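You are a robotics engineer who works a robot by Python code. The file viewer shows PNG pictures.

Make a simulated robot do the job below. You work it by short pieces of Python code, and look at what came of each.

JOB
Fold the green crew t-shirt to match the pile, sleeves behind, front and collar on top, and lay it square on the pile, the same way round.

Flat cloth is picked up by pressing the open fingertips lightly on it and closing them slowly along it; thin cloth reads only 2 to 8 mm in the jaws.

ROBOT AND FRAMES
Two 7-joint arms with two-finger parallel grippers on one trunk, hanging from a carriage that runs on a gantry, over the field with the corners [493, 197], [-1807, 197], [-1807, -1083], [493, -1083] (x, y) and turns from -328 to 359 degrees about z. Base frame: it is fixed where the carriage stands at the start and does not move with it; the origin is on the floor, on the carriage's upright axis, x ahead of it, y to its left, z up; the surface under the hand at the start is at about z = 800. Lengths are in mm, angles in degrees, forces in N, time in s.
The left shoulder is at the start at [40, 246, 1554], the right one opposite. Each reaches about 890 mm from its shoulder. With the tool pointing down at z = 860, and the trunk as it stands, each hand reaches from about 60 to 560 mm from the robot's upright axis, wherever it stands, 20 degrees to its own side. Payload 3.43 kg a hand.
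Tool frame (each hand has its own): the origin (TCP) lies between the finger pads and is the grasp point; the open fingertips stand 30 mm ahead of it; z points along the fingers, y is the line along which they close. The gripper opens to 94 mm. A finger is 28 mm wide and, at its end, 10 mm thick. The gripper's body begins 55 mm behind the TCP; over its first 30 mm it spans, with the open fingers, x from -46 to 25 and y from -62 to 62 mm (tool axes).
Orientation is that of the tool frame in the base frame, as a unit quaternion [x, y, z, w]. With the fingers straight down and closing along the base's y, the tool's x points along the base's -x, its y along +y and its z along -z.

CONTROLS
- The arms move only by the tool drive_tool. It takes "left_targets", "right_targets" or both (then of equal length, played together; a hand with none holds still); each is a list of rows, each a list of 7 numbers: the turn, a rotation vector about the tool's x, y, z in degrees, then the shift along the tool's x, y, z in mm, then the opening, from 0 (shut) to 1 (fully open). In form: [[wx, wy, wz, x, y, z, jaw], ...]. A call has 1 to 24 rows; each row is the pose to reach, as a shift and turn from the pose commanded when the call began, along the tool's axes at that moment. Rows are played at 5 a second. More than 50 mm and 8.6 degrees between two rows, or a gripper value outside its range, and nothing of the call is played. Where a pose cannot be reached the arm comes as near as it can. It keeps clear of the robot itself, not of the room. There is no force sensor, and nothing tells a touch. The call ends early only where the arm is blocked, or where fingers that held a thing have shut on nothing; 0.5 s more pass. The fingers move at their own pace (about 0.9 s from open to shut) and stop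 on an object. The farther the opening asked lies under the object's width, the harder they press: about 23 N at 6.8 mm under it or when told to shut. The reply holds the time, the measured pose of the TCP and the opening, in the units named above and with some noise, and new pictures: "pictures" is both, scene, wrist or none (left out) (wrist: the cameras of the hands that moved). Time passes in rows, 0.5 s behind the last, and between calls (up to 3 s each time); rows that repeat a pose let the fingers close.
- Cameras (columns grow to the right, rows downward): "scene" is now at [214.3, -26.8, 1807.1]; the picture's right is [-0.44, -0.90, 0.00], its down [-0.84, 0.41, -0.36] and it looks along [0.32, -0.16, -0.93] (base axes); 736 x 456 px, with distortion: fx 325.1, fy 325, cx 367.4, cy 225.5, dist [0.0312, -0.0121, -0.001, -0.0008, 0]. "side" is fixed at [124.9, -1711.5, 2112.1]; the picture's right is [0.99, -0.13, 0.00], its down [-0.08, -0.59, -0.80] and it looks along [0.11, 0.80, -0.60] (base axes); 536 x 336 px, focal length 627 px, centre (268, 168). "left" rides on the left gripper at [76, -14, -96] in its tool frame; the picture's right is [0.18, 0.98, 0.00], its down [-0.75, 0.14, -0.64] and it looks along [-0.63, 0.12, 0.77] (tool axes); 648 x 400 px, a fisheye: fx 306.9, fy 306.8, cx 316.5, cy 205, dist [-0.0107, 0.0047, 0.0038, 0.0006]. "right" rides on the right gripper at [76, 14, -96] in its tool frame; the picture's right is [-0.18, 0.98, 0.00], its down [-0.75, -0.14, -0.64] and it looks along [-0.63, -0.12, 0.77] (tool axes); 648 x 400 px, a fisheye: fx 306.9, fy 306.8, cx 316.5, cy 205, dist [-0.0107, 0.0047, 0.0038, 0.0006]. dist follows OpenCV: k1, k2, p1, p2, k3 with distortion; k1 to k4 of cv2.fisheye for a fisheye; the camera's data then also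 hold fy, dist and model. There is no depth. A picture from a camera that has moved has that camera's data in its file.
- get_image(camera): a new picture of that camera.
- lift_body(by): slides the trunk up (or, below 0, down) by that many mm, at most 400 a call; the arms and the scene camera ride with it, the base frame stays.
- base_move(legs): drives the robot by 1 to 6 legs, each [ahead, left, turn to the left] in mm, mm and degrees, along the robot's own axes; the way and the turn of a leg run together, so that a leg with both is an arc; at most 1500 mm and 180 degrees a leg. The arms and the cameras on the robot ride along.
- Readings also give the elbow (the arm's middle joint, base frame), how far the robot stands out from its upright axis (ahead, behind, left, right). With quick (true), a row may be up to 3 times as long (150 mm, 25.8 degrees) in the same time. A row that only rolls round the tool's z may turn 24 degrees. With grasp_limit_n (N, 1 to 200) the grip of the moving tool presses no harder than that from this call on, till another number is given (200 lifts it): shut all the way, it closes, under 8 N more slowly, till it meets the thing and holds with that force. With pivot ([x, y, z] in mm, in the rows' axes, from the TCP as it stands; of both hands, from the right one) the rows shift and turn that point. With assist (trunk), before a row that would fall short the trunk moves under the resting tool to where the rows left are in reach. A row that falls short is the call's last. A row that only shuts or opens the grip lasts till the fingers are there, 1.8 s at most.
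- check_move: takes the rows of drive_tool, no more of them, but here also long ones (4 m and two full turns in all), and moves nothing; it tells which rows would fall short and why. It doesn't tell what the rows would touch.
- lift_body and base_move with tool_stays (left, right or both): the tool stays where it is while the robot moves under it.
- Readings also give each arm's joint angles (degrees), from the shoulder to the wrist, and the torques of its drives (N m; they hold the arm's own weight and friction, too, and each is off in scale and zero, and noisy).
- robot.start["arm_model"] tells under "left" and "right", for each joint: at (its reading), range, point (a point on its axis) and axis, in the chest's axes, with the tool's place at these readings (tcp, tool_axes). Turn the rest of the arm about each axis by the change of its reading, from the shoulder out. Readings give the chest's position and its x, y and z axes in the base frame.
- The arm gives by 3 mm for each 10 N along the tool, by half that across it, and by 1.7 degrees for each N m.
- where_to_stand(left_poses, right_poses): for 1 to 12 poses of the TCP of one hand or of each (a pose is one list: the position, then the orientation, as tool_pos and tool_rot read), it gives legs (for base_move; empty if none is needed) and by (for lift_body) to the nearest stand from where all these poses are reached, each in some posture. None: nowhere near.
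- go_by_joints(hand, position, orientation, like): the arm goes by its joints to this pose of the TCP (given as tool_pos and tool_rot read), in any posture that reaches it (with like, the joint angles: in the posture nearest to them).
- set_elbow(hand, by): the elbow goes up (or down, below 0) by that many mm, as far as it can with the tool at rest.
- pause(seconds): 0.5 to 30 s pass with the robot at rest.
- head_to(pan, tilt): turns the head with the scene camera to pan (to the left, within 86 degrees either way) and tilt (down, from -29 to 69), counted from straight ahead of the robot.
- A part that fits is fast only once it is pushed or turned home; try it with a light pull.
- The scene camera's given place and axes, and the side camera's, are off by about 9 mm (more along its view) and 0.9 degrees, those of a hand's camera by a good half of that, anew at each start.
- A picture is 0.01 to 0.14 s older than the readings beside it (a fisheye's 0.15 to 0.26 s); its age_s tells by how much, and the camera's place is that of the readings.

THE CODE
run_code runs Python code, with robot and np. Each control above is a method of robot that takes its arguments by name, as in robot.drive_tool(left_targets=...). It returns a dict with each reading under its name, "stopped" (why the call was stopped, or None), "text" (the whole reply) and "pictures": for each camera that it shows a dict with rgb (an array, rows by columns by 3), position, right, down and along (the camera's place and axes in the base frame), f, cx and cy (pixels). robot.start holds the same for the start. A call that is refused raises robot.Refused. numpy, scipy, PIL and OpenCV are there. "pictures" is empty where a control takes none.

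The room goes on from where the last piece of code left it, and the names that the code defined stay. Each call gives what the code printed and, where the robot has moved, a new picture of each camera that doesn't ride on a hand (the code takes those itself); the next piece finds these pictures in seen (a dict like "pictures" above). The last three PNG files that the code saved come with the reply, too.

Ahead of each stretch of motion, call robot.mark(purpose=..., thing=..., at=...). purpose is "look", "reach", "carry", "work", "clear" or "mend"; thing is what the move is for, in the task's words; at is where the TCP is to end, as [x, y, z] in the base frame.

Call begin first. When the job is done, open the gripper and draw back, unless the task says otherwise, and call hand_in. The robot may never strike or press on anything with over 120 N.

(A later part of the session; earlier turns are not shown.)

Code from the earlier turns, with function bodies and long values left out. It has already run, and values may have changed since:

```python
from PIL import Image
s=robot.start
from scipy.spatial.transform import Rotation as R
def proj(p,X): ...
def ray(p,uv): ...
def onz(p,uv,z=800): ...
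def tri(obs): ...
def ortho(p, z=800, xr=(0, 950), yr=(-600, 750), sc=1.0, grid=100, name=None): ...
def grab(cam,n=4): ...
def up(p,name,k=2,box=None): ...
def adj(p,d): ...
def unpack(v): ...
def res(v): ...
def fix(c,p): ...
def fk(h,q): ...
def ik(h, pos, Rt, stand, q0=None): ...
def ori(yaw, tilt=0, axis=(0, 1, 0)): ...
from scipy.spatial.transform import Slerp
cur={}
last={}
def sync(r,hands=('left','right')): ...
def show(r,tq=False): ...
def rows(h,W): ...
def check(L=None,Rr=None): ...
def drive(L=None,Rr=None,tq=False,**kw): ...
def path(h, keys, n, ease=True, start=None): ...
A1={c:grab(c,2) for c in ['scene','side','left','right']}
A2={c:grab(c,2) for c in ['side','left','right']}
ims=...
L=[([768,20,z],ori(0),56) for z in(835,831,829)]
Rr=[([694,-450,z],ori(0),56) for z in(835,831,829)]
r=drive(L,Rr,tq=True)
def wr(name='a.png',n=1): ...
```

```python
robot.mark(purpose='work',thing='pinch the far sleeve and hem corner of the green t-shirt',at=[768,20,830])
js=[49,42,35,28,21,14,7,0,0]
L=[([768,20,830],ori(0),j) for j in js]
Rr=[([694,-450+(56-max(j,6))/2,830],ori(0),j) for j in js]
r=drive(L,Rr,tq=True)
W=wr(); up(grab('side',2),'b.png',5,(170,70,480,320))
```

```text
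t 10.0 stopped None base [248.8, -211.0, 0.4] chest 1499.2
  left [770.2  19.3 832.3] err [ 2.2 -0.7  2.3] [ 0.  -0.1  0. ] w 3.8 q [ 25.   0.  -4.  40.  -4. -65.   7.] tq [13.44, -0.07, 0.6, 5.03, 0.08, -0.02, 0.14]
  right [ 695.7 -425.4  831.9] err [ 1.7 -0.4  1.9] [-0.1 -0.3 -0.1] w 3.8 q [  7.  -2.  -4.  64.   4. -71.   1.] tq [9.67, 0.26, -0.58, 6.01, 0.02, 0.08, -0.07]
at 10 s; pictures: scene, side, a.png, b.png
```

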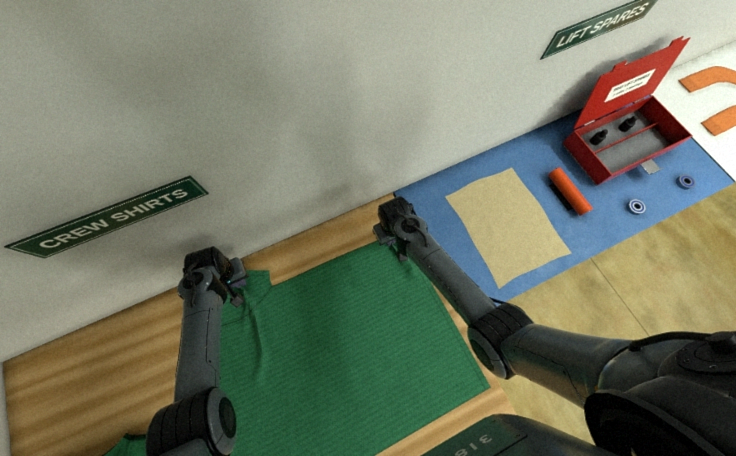

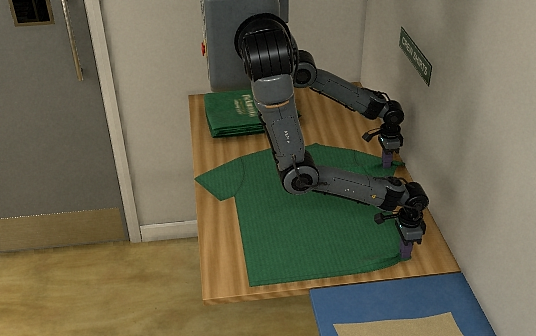

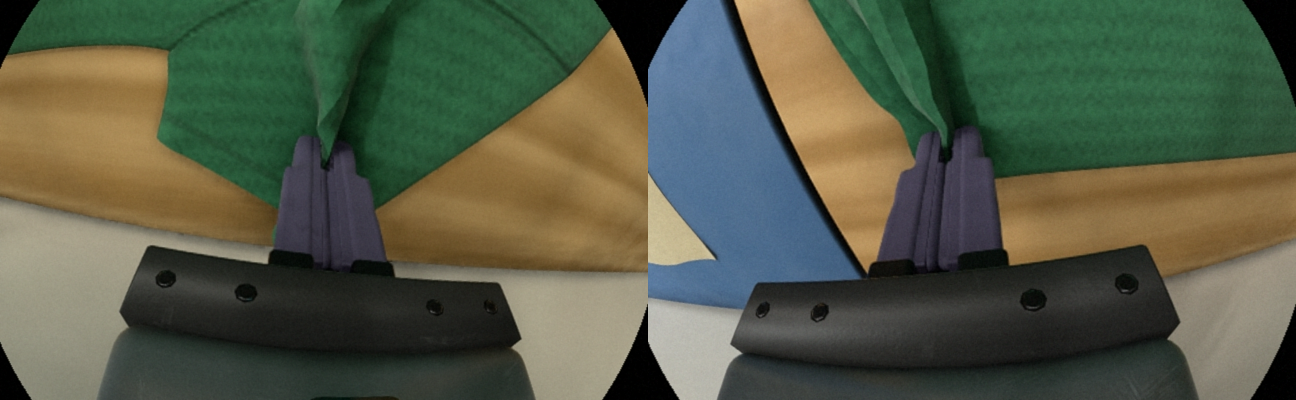

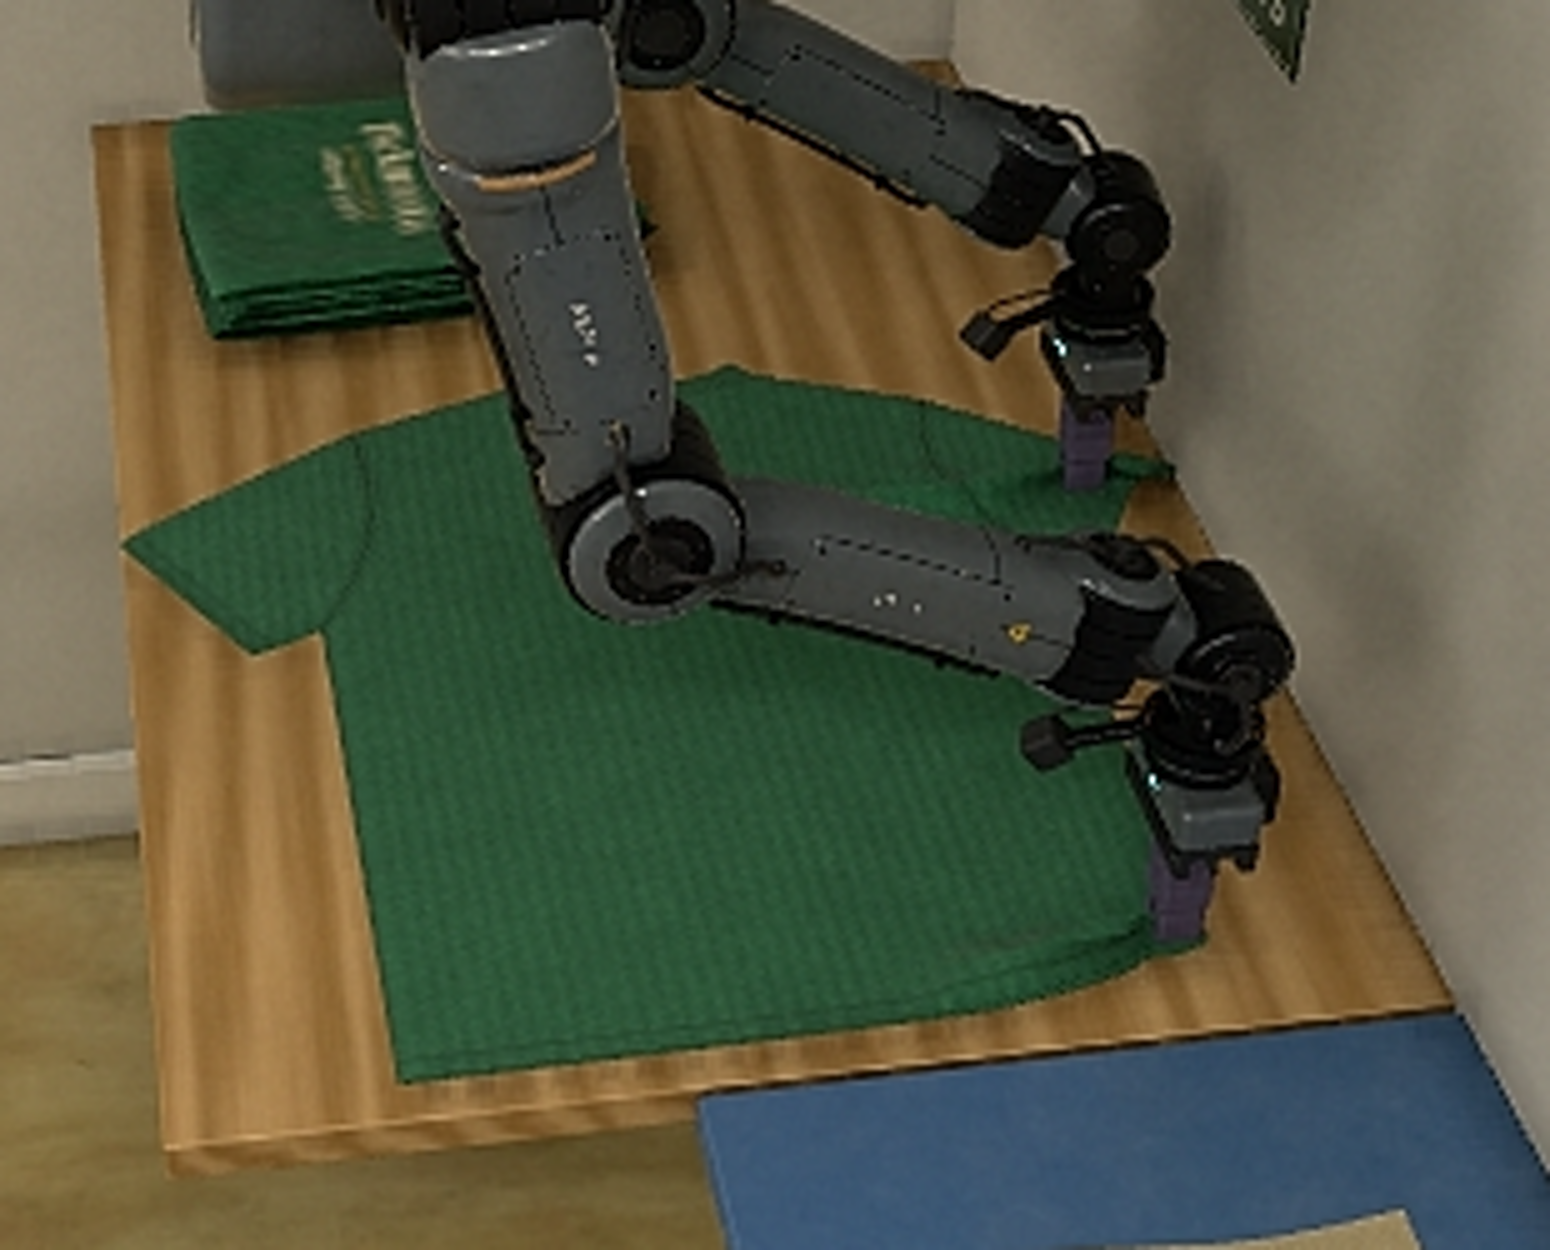

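```python
def tops(z=803,xr=(50,880),yr=(-560,300),cams=('scene','side'),sc=1.1,name='o1.png',n=3,grid=50):
    G={c:fix(c,grab(c,n)) for c in cams}
    Image.fromarray(np.hstack([ortho(G[c],z=z,xr=xr,yr=yr,sc=sc,grid=grid) for c in cams])).save(name); return G
G=tops()
```

```text
at 10 s; pictures: o1.png
```

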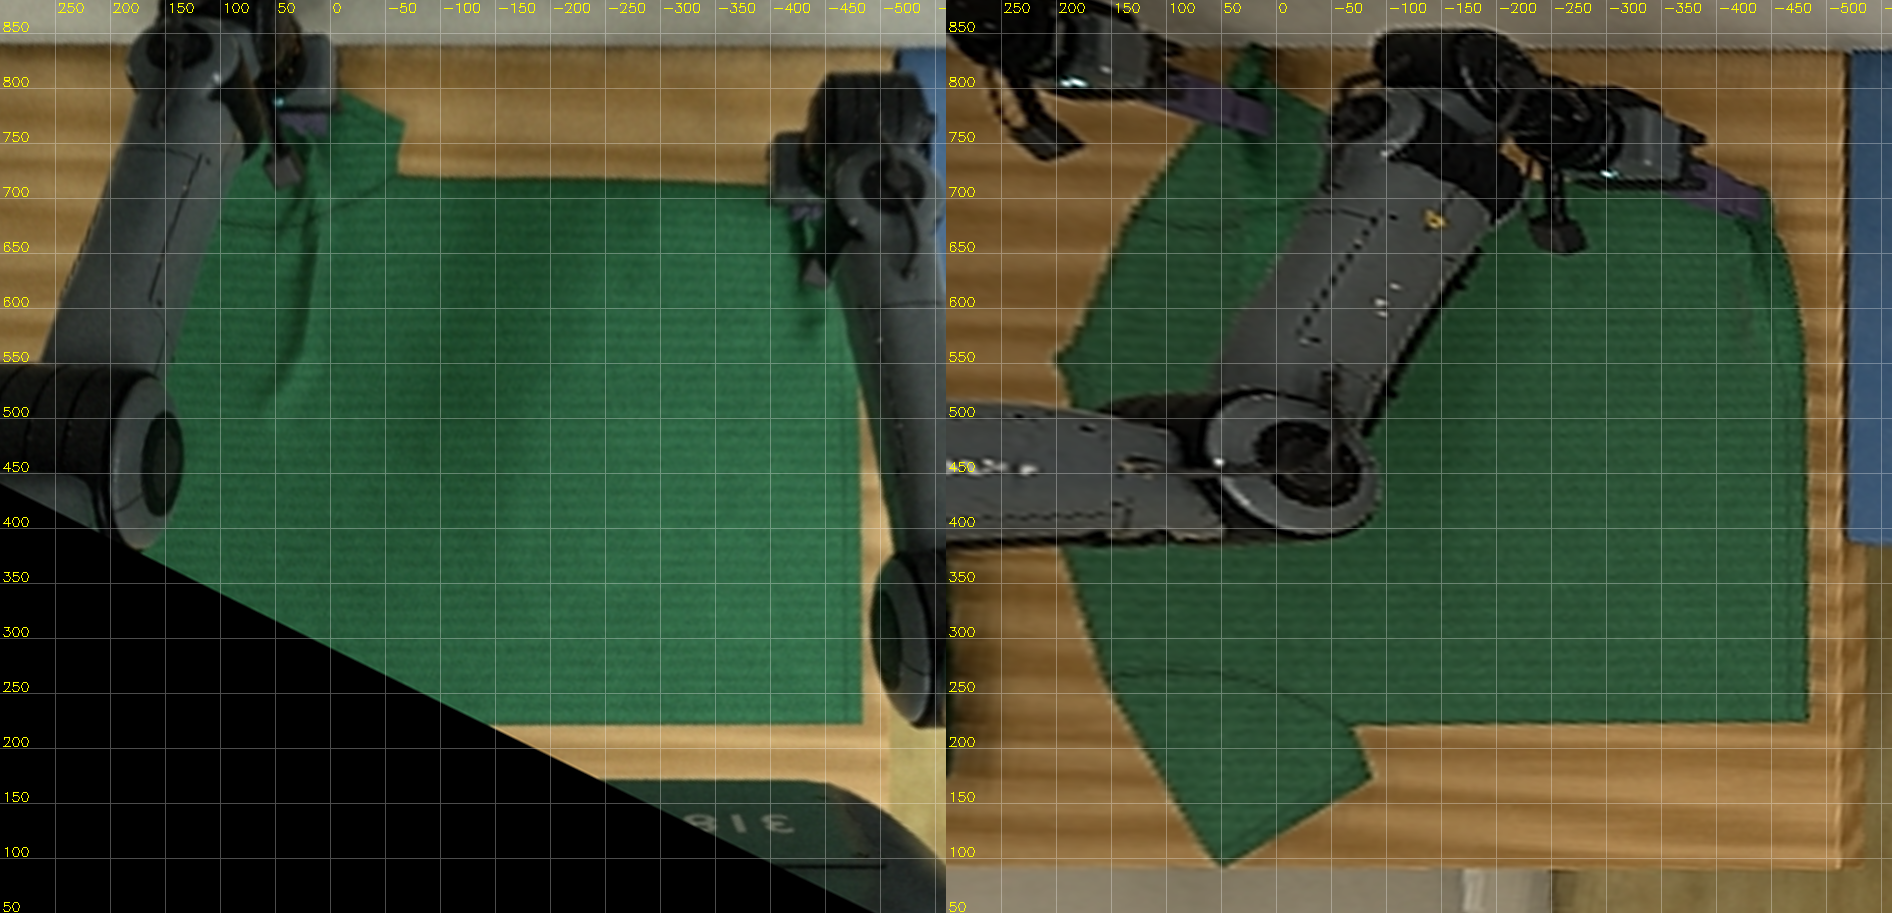

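View /workdir/runs/start0/o1.png

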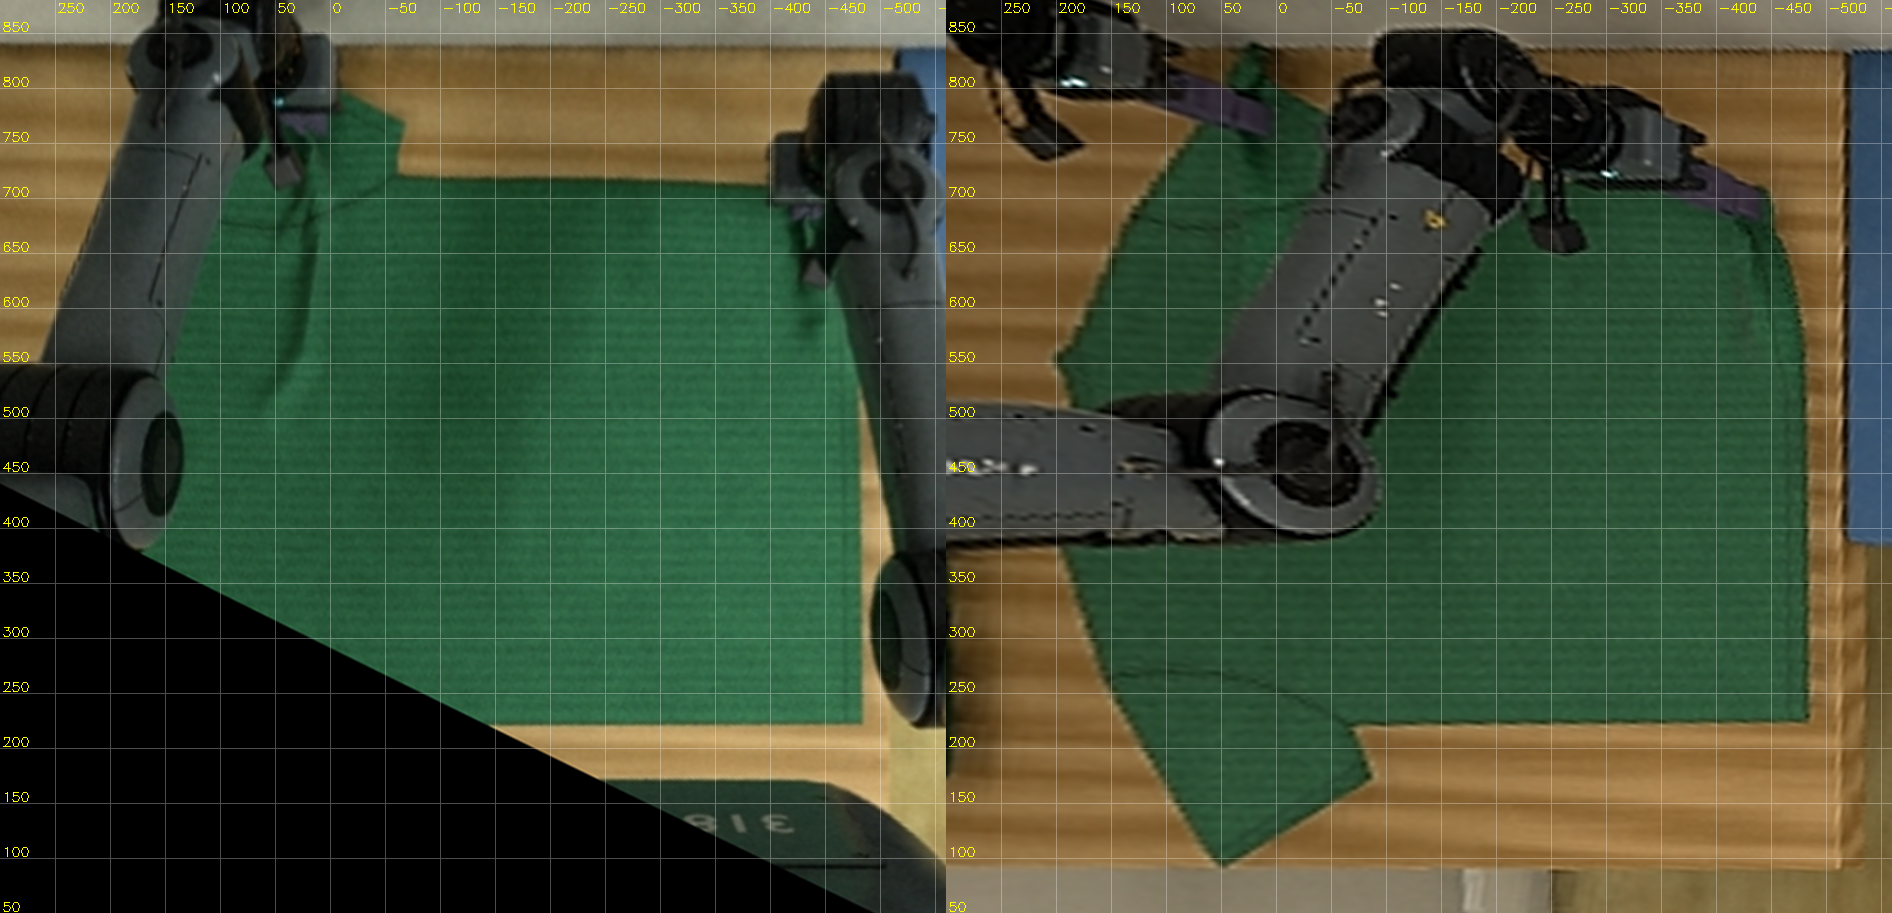

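```python
def arc(h,xf,xend,zend,tilt,n,dy=0,z0=802,hk=0.95):
    p0,R0,j=cur[h]; sgn=np.sign(p0[0]-xf)   # +1: far side
    c=np.array([14*sgn,0,30.]); C0=p0+R0.apply(c); L0=abs(C0[0]-xf)
    the=np.arctan2(zend-z0,sgn*(xend-xf)); L1=np.hypot(zend-z0,xend-xf)
    out=[]
    for i in range(1,n+1):
        t=i/n; t=0.6*t+0.4*(0.5-0.5*np.cos(np.pi*t)); th=the*t
        rad=(L0+(L1-L0)*t)*(1-0.08*np.sin(2*th)**2-(1-hk)*np.sin(th)**2)
        C=np.array([xf+sgn*rad*np.cos(th),p0[1]+dy*t,z0+rad*np.sin(th)])
        Rt=ori(0,tilt*t); out.append((C-Rt.apply(c),Rt,j))
    return out
L=arc('left',606,470,828,-35,18,hk=1.0); Rr=arc('right',606,540,822,-35,18,hk=1.0)
for a,b in zip(L,Rr): print(a[0],b[0])
robot.mark(purpose='work',thing='fold the far side and sleeve of the green t-shirt over its back',at=[float(v) for v in L[-1][0]])
r=drive(L,Rr)
W=wr(); G=tops(); up(G['side'],'b.png',5,(170,70,480,320))
```

```text
[765.6  20.  848.1] [ 692.5 -425.   839.9]
[759.5  20.  866. ] [ 689.2 -425.   848.8]
[749.2  20.  884.7] [ 683.9 -425.   858. ]
[735.  20. 903.] [ 676.6 -425.   867.1]
[718.   20.  920.6] [ 667.9 -425.   875.9]
[699.1  20.  937.8] [ 658.2 -425.   884.4]
[677.6  20.  954.6] [ 647.4 -425.   892.8]
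[652.5  20.  968.8] [ 634.9 -425.   900.2]
[623.8  20.  977. ] [ 620.7 -425.   905.1]
[593.9  20.  976.2] [ 605.6 -425.   906. ]
[566.2  20.  966.9] [ 591.2 -425.   902.7]
[542.8  20.  952.4] [ 578.7 -425.   896.5]
[523.4  20.  936.3] [ 568.3 -425.   889. ]
[506.8  20.  920.3] [ 559.4 -425.   881.5]
[492.4  20.  904.7] [ 551.7 -425.   874.2]
[480.5  20.  889.2] [ 545.2 -425.   867.2]
[471.5  20.  874.2] [ 539.8 -425.   860.4]
[465.7  20.  860.3] [ 535.9 -425.   854.1]
t 14.2 stopped None base [248.8, -211.0, 0.4] chest 1499.2
  left [465.1  20.  860.3] err [-0.6  0.  -0. ] [0.1 0.1 0. ] w 3.8 q [-43.  12. -14. 102.  13. -23.  10.]
  right [ 536.  -424.5  853.7] err [ 0.1  0.5 -0.4] [-0.1  0.2 -0. ] w 3.8 q [-34.   4. -10.  97.  10. -28.   3.]
at 14 s; pictures: scene, side, a.png, o1.png, b.png
```

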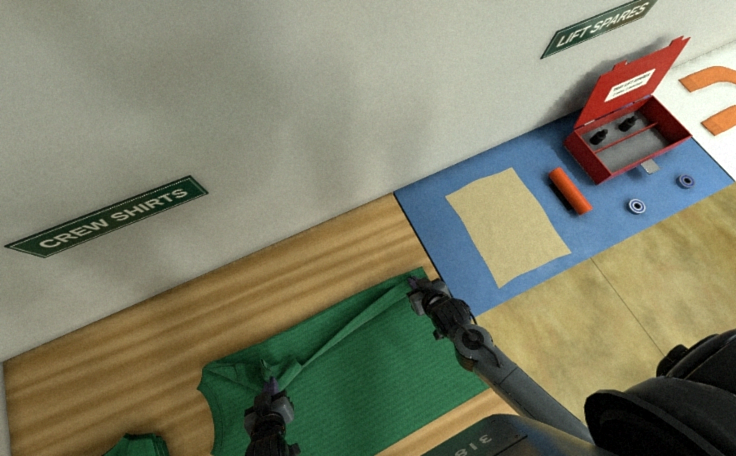

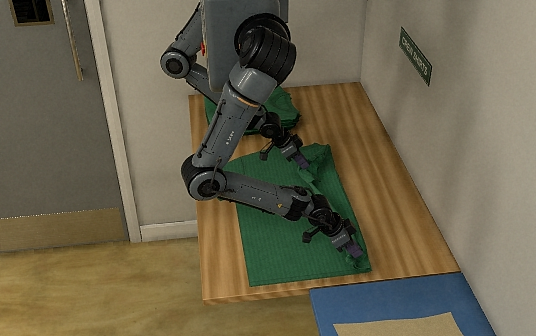

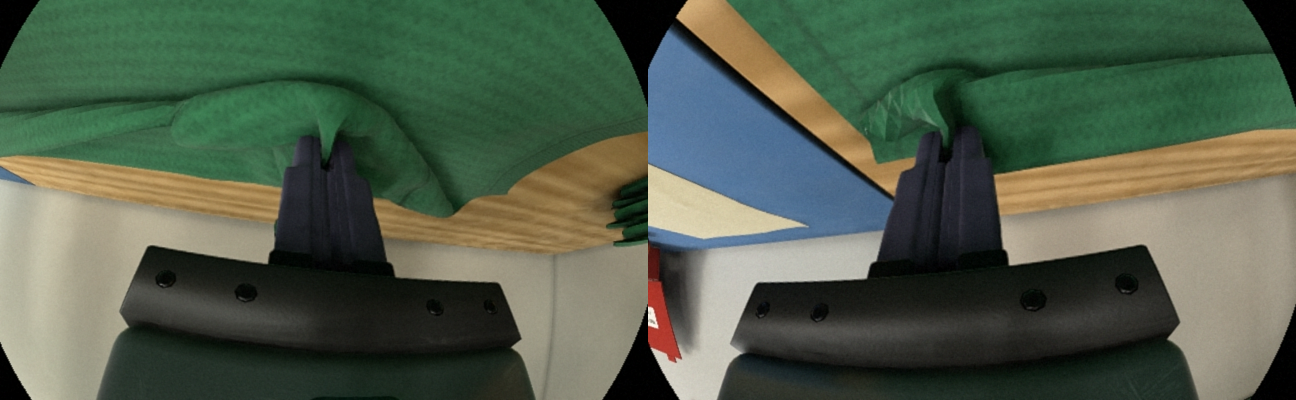

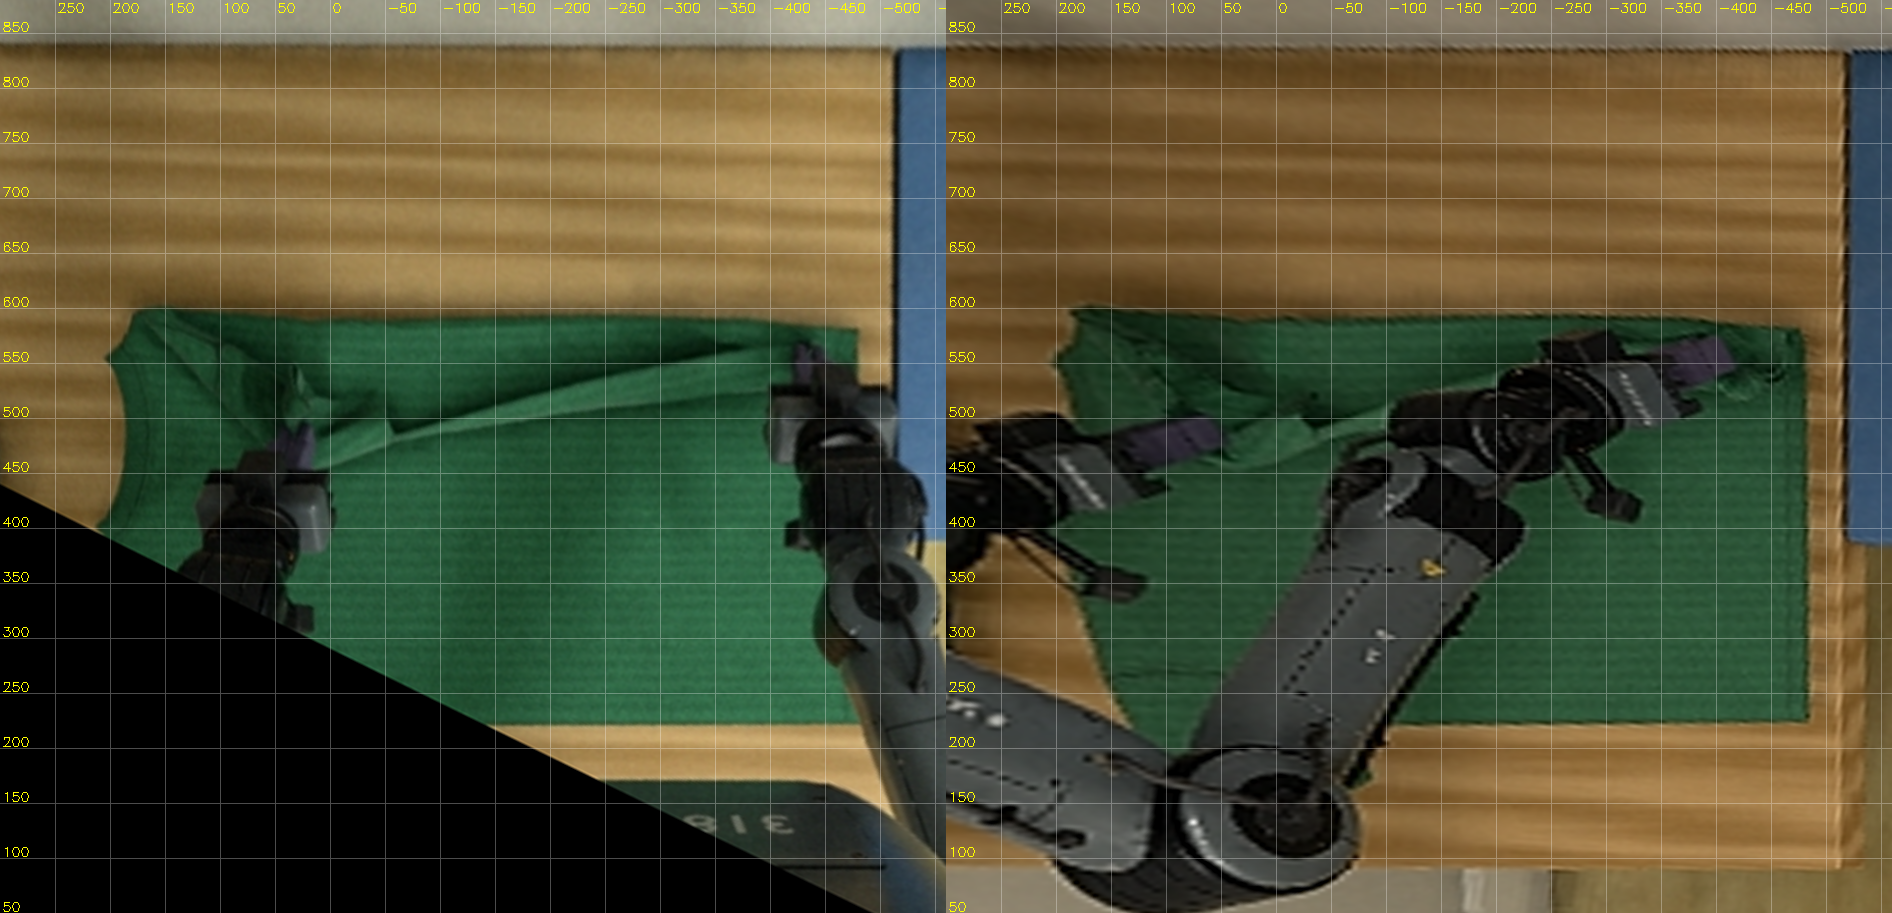

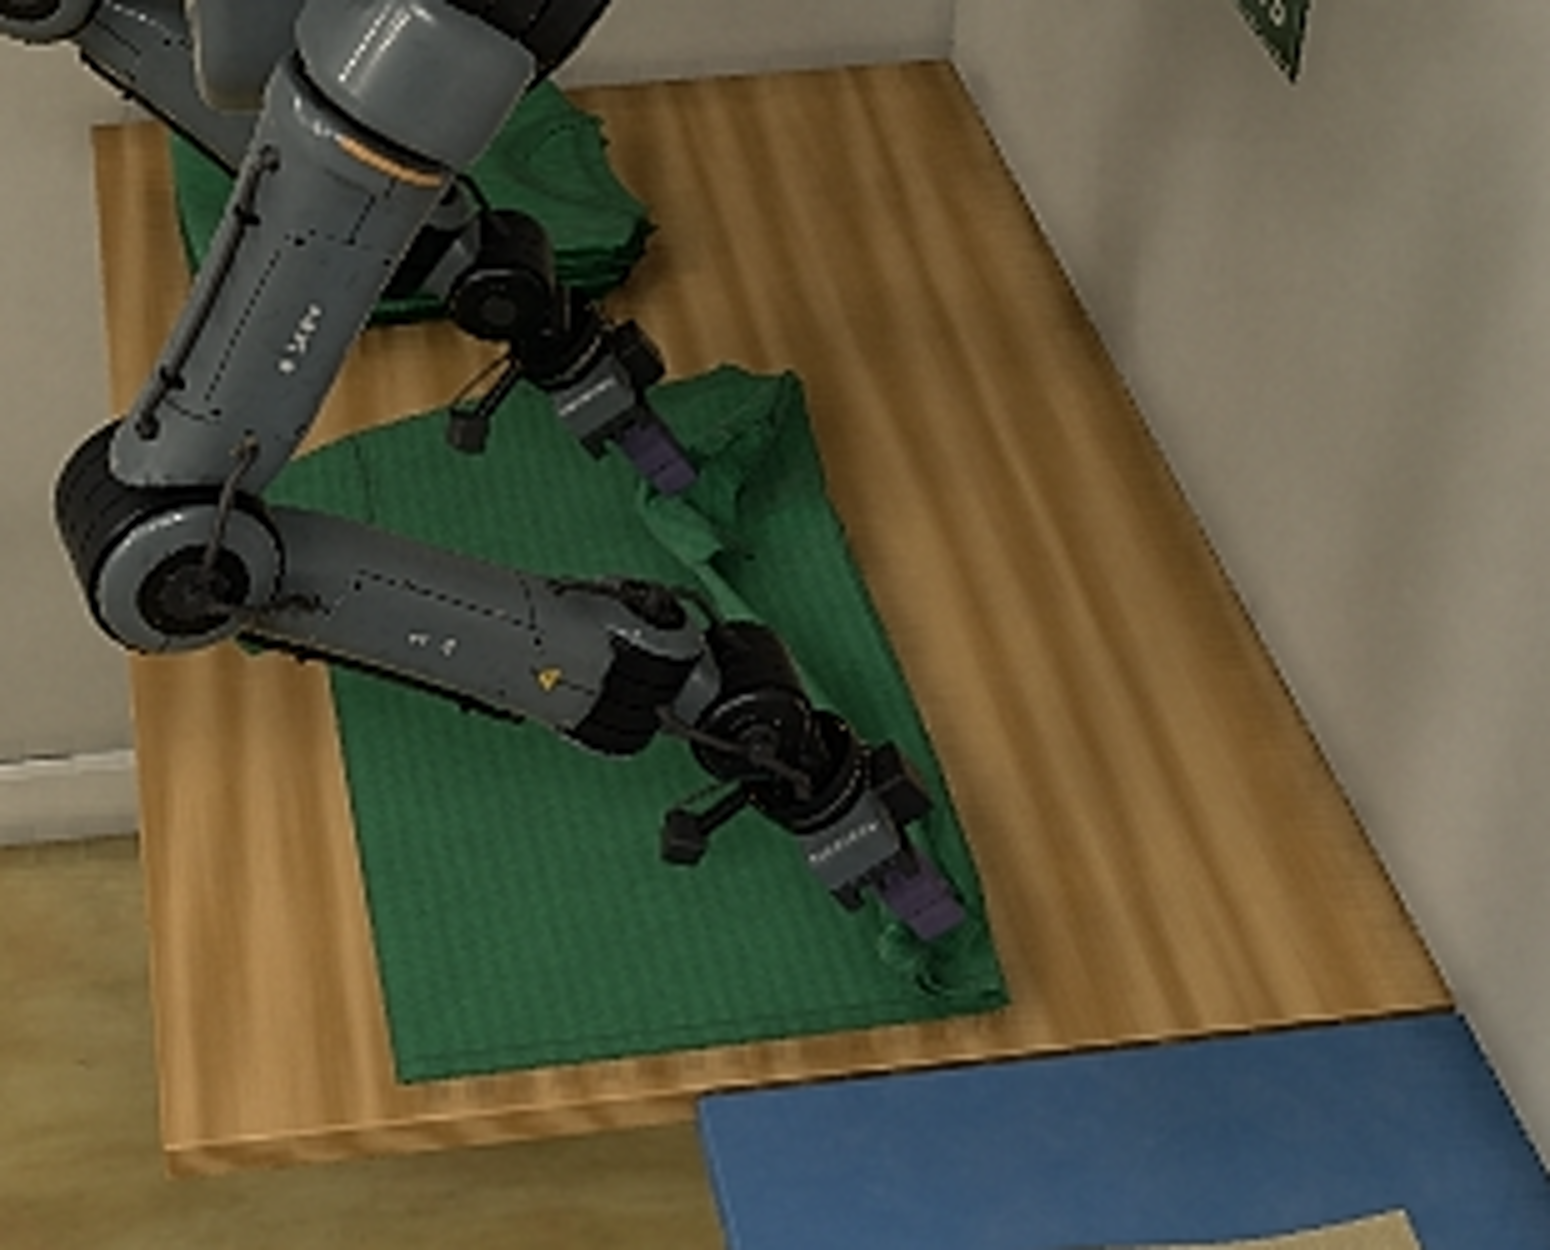

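```python
def viaC(x,y,z,tilt,j,sgn=1):
    Rt=ori(0,tilt); return (np.array([x,y,z])-Rt.apply([14*sgn,0,30.]),Rt,j)
L=path('left',[viaC(508,20,868,-47,0),viaC(492,20,838,-55,0)],9)
Rr=path('right',[viaC(578,-425,850,-47,0),viaC(572,-425,838,-55,0)],9)
check(L,Rr)
print([ (p+Rt.apply([76,0,-96])).round() for p,Rt,j in (L[-1],Rr[-1])])
robot.mark(purpose='work',thing='set the far fold of the green t-shirt on its line',at=[float(v) for v in L[-1][0]])
r=drive(L,Rr)
W=wr(); G=tops(); up(G['side'],'b.png',5,(170,70,480,320))
```

```text
every row is in reach
[array([353.,  20., 859.]), array([ 433., -425.,  859.])]
t 16.3 stopped None base [248.8, -211.0, 0.4] chest 1499.2
  left [475.6  20.  865.8] err [ 0.1  0.  -0.9] [ 0. -0.  0.] w 3.8 q [-43.  11. -16.  93.  17.   5.  10.]
  right [ 555.6 -425.2  867. ] err [ 0.1 -0.2  0.3] [ 0.  -0.   0.2] w 3.8 q [-34.   4. -11.  91.  11.  -1.   4.]
at 17 s; pictures: scene, side, a.png, o1.png, b.png
```

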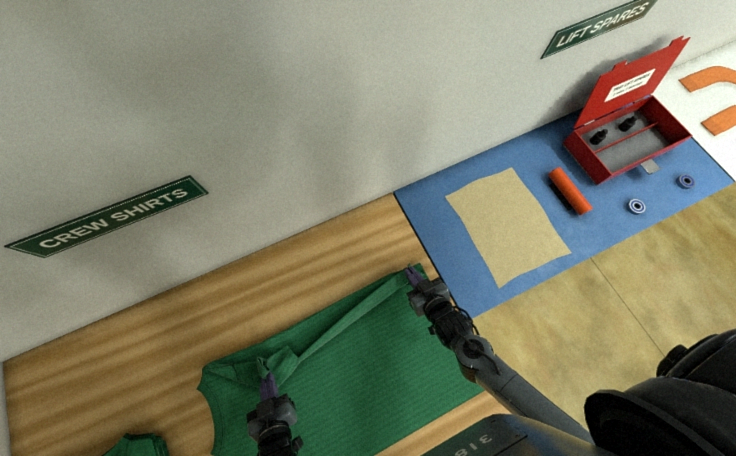

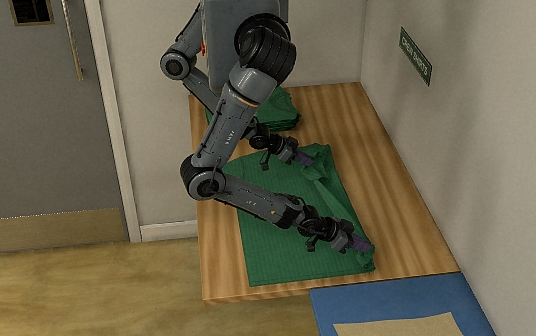

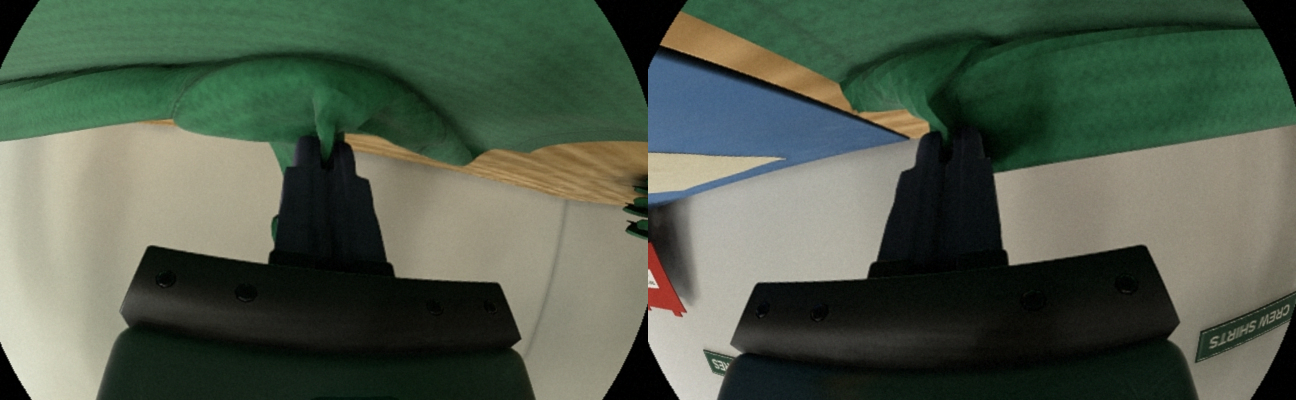

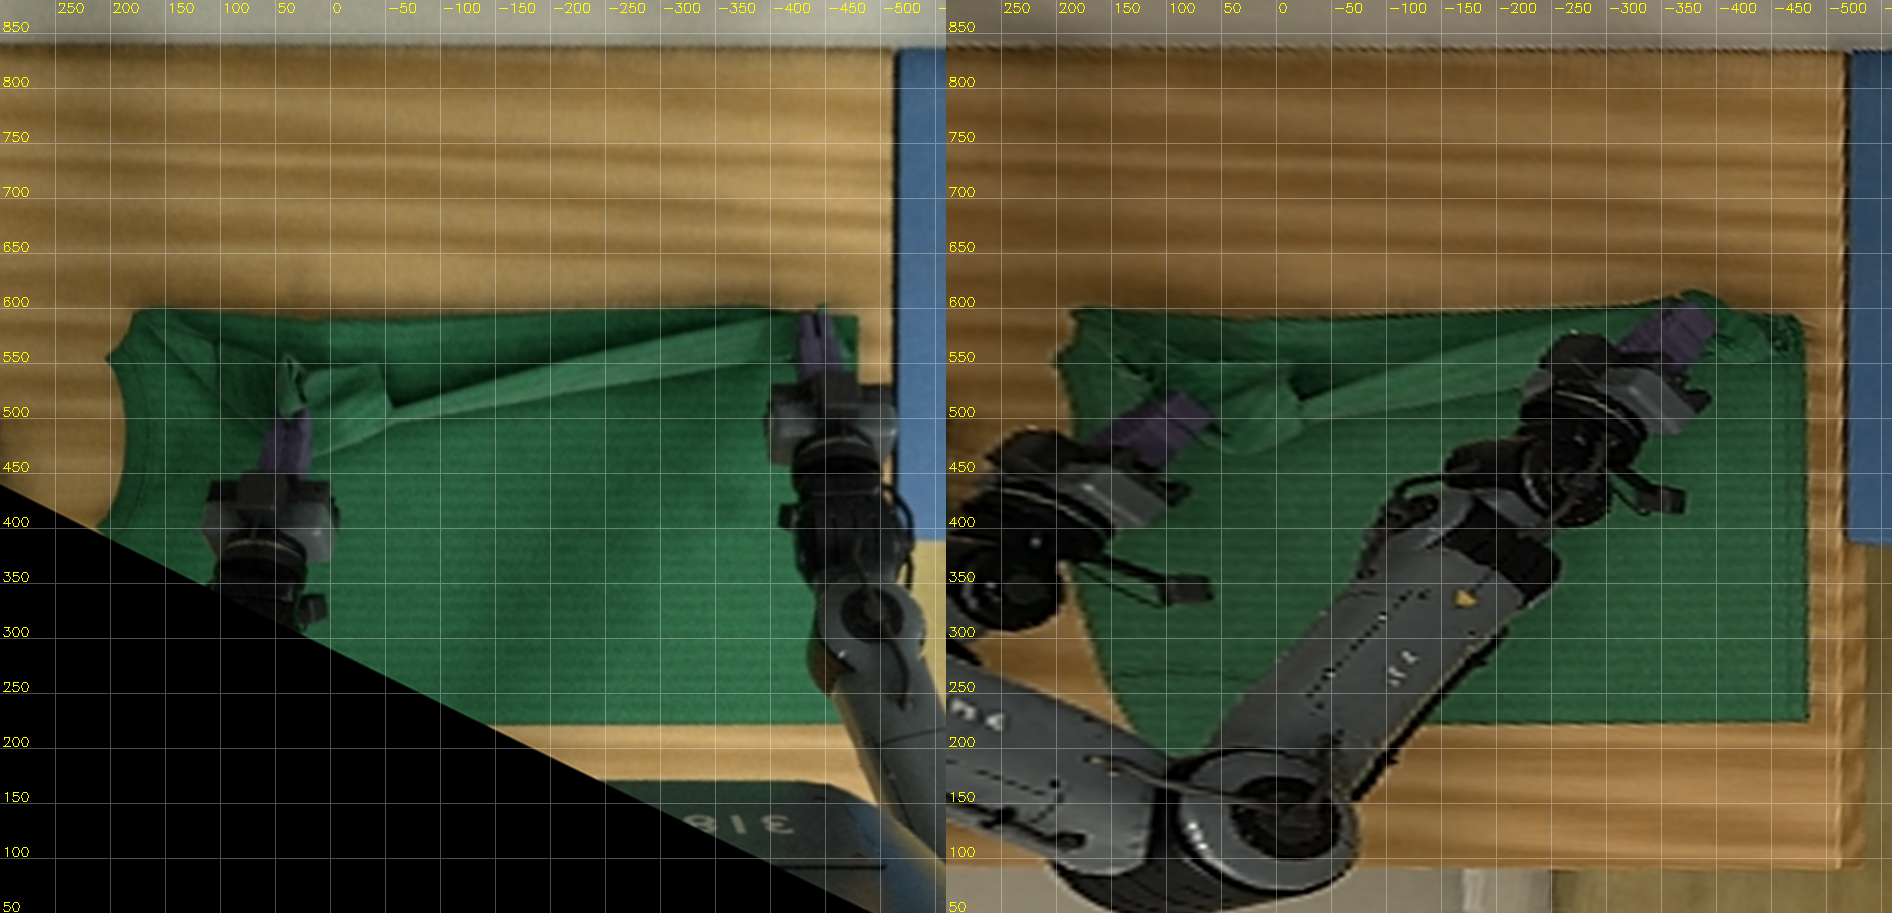

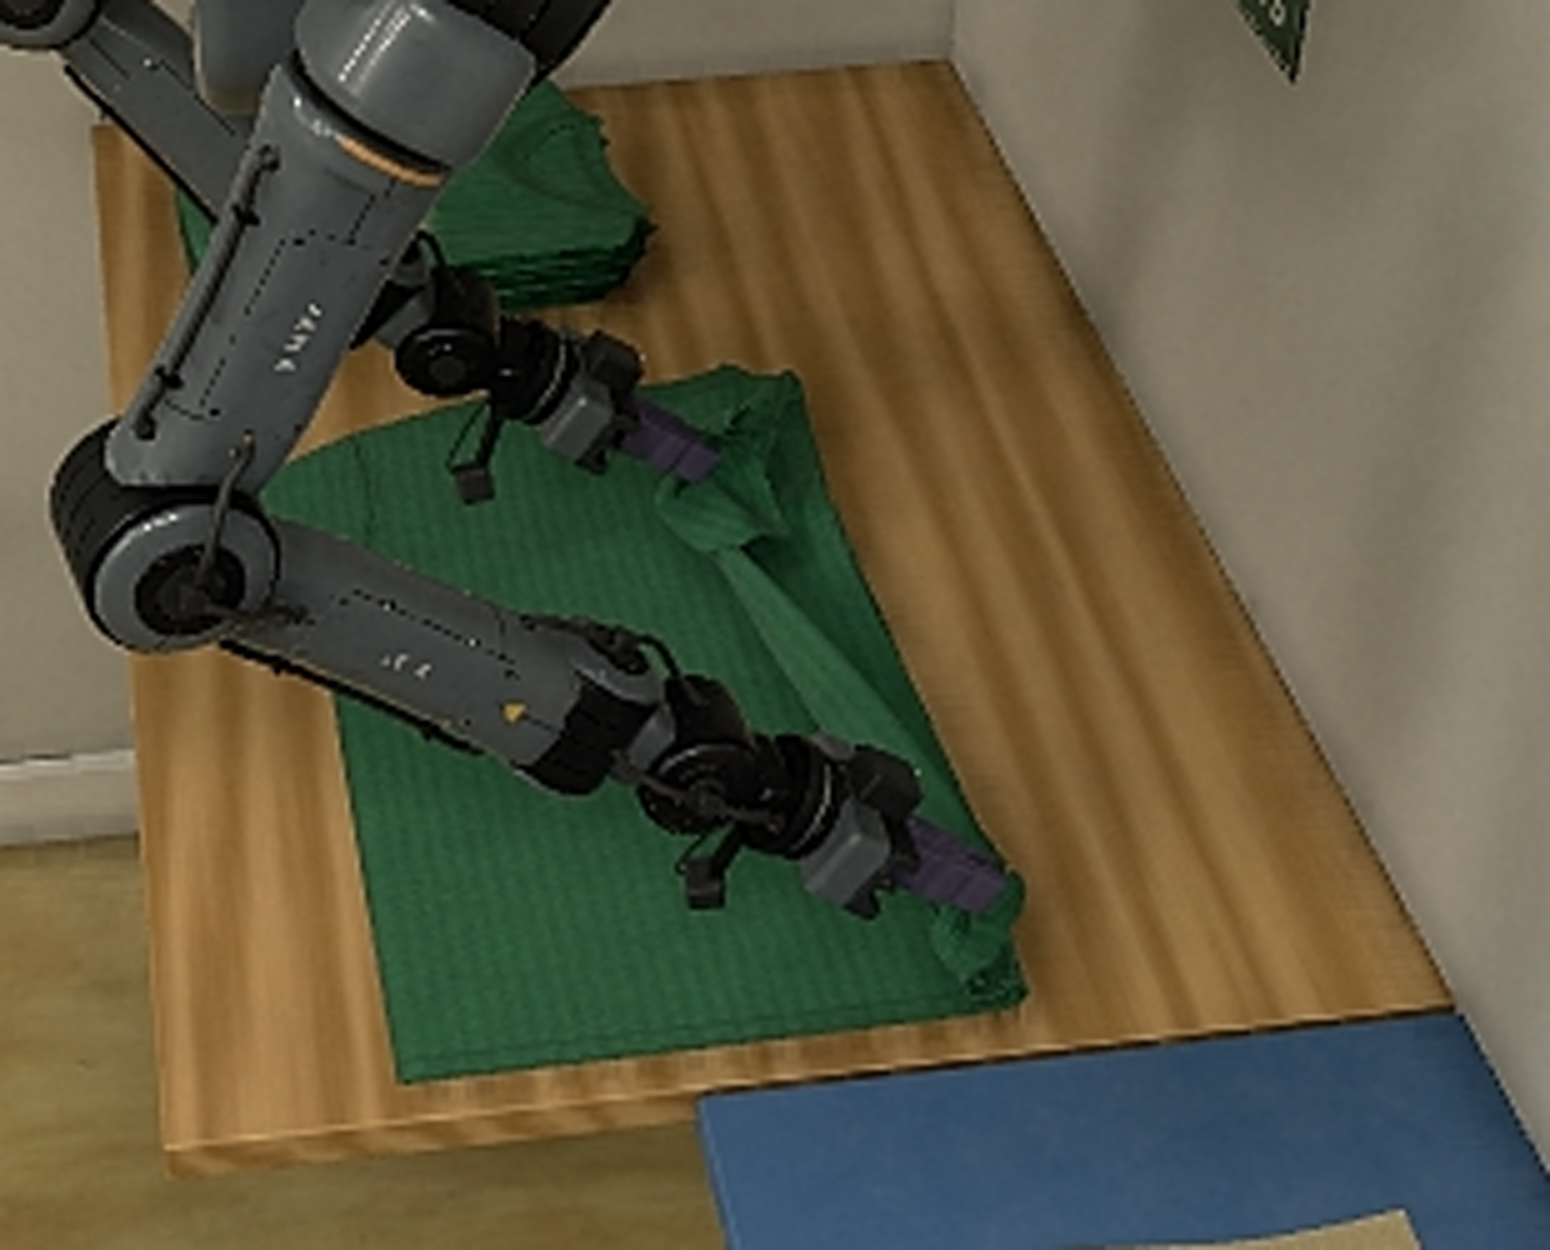

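```python
robot.mark(purpose='clear',thing='let go of the far flap of the green t-shirt',at=[400,20,930])
L=path('left',[viaC(474,20,862,-73,0)],3,ease=False); Rr=path('right',[viaC(560,-428,852,-68,0)],3,ease=False)
L+=[viaC(472,20,862,-73,20),viaC(470,20,863,-73,40),viaC(468,20,864,-73,50)]
Rr+=[viaC(558,-432,852,-68,20),viaC(556,-438,853,-68,40),viaC(554,-442,854,-68,50)]
L+=path('left',[viaC(420,20,878,-62,50),(np.array([340,20,930.]),ori(0,-35),50)],7,start=L[-1])
Rr+=path('right',[viaC(500,-442,866,-58,50),(np.array([410,-445,925.]),ori(0,-32),50)],7,start=Rr[-1])
check(L,Rr)
print(min((p+Rt.apply([76,0,-96]))[2] for p,Rt,j in L+Rr))
r=drive(L,Rr)
W=wr(); G=tops(); up(G['side'],'b.png',5,(170,70,480,320))
```

```text
every row is in reach
839.5479399253567
t 19.5 stopped None base [248.8, -211.0, 0.4] chest 1498.6
  left [339.7  20.7 929.8] err [-0.3  0.7 -0.2] [ 0.1  0.2 -0.1] w 50.2 q [-66.  16. -16. 117.  19. -15.   7.]
  right [ 409.  -445.   925.1] err [-1.   0.   0.1] [-0.1 -0.   0.1] w 49.9 q [-58.   9.  -9. 118.  11. -28.   4.]
at 20 s; pictures: scene, side, a.png, o1.png, b.png
```

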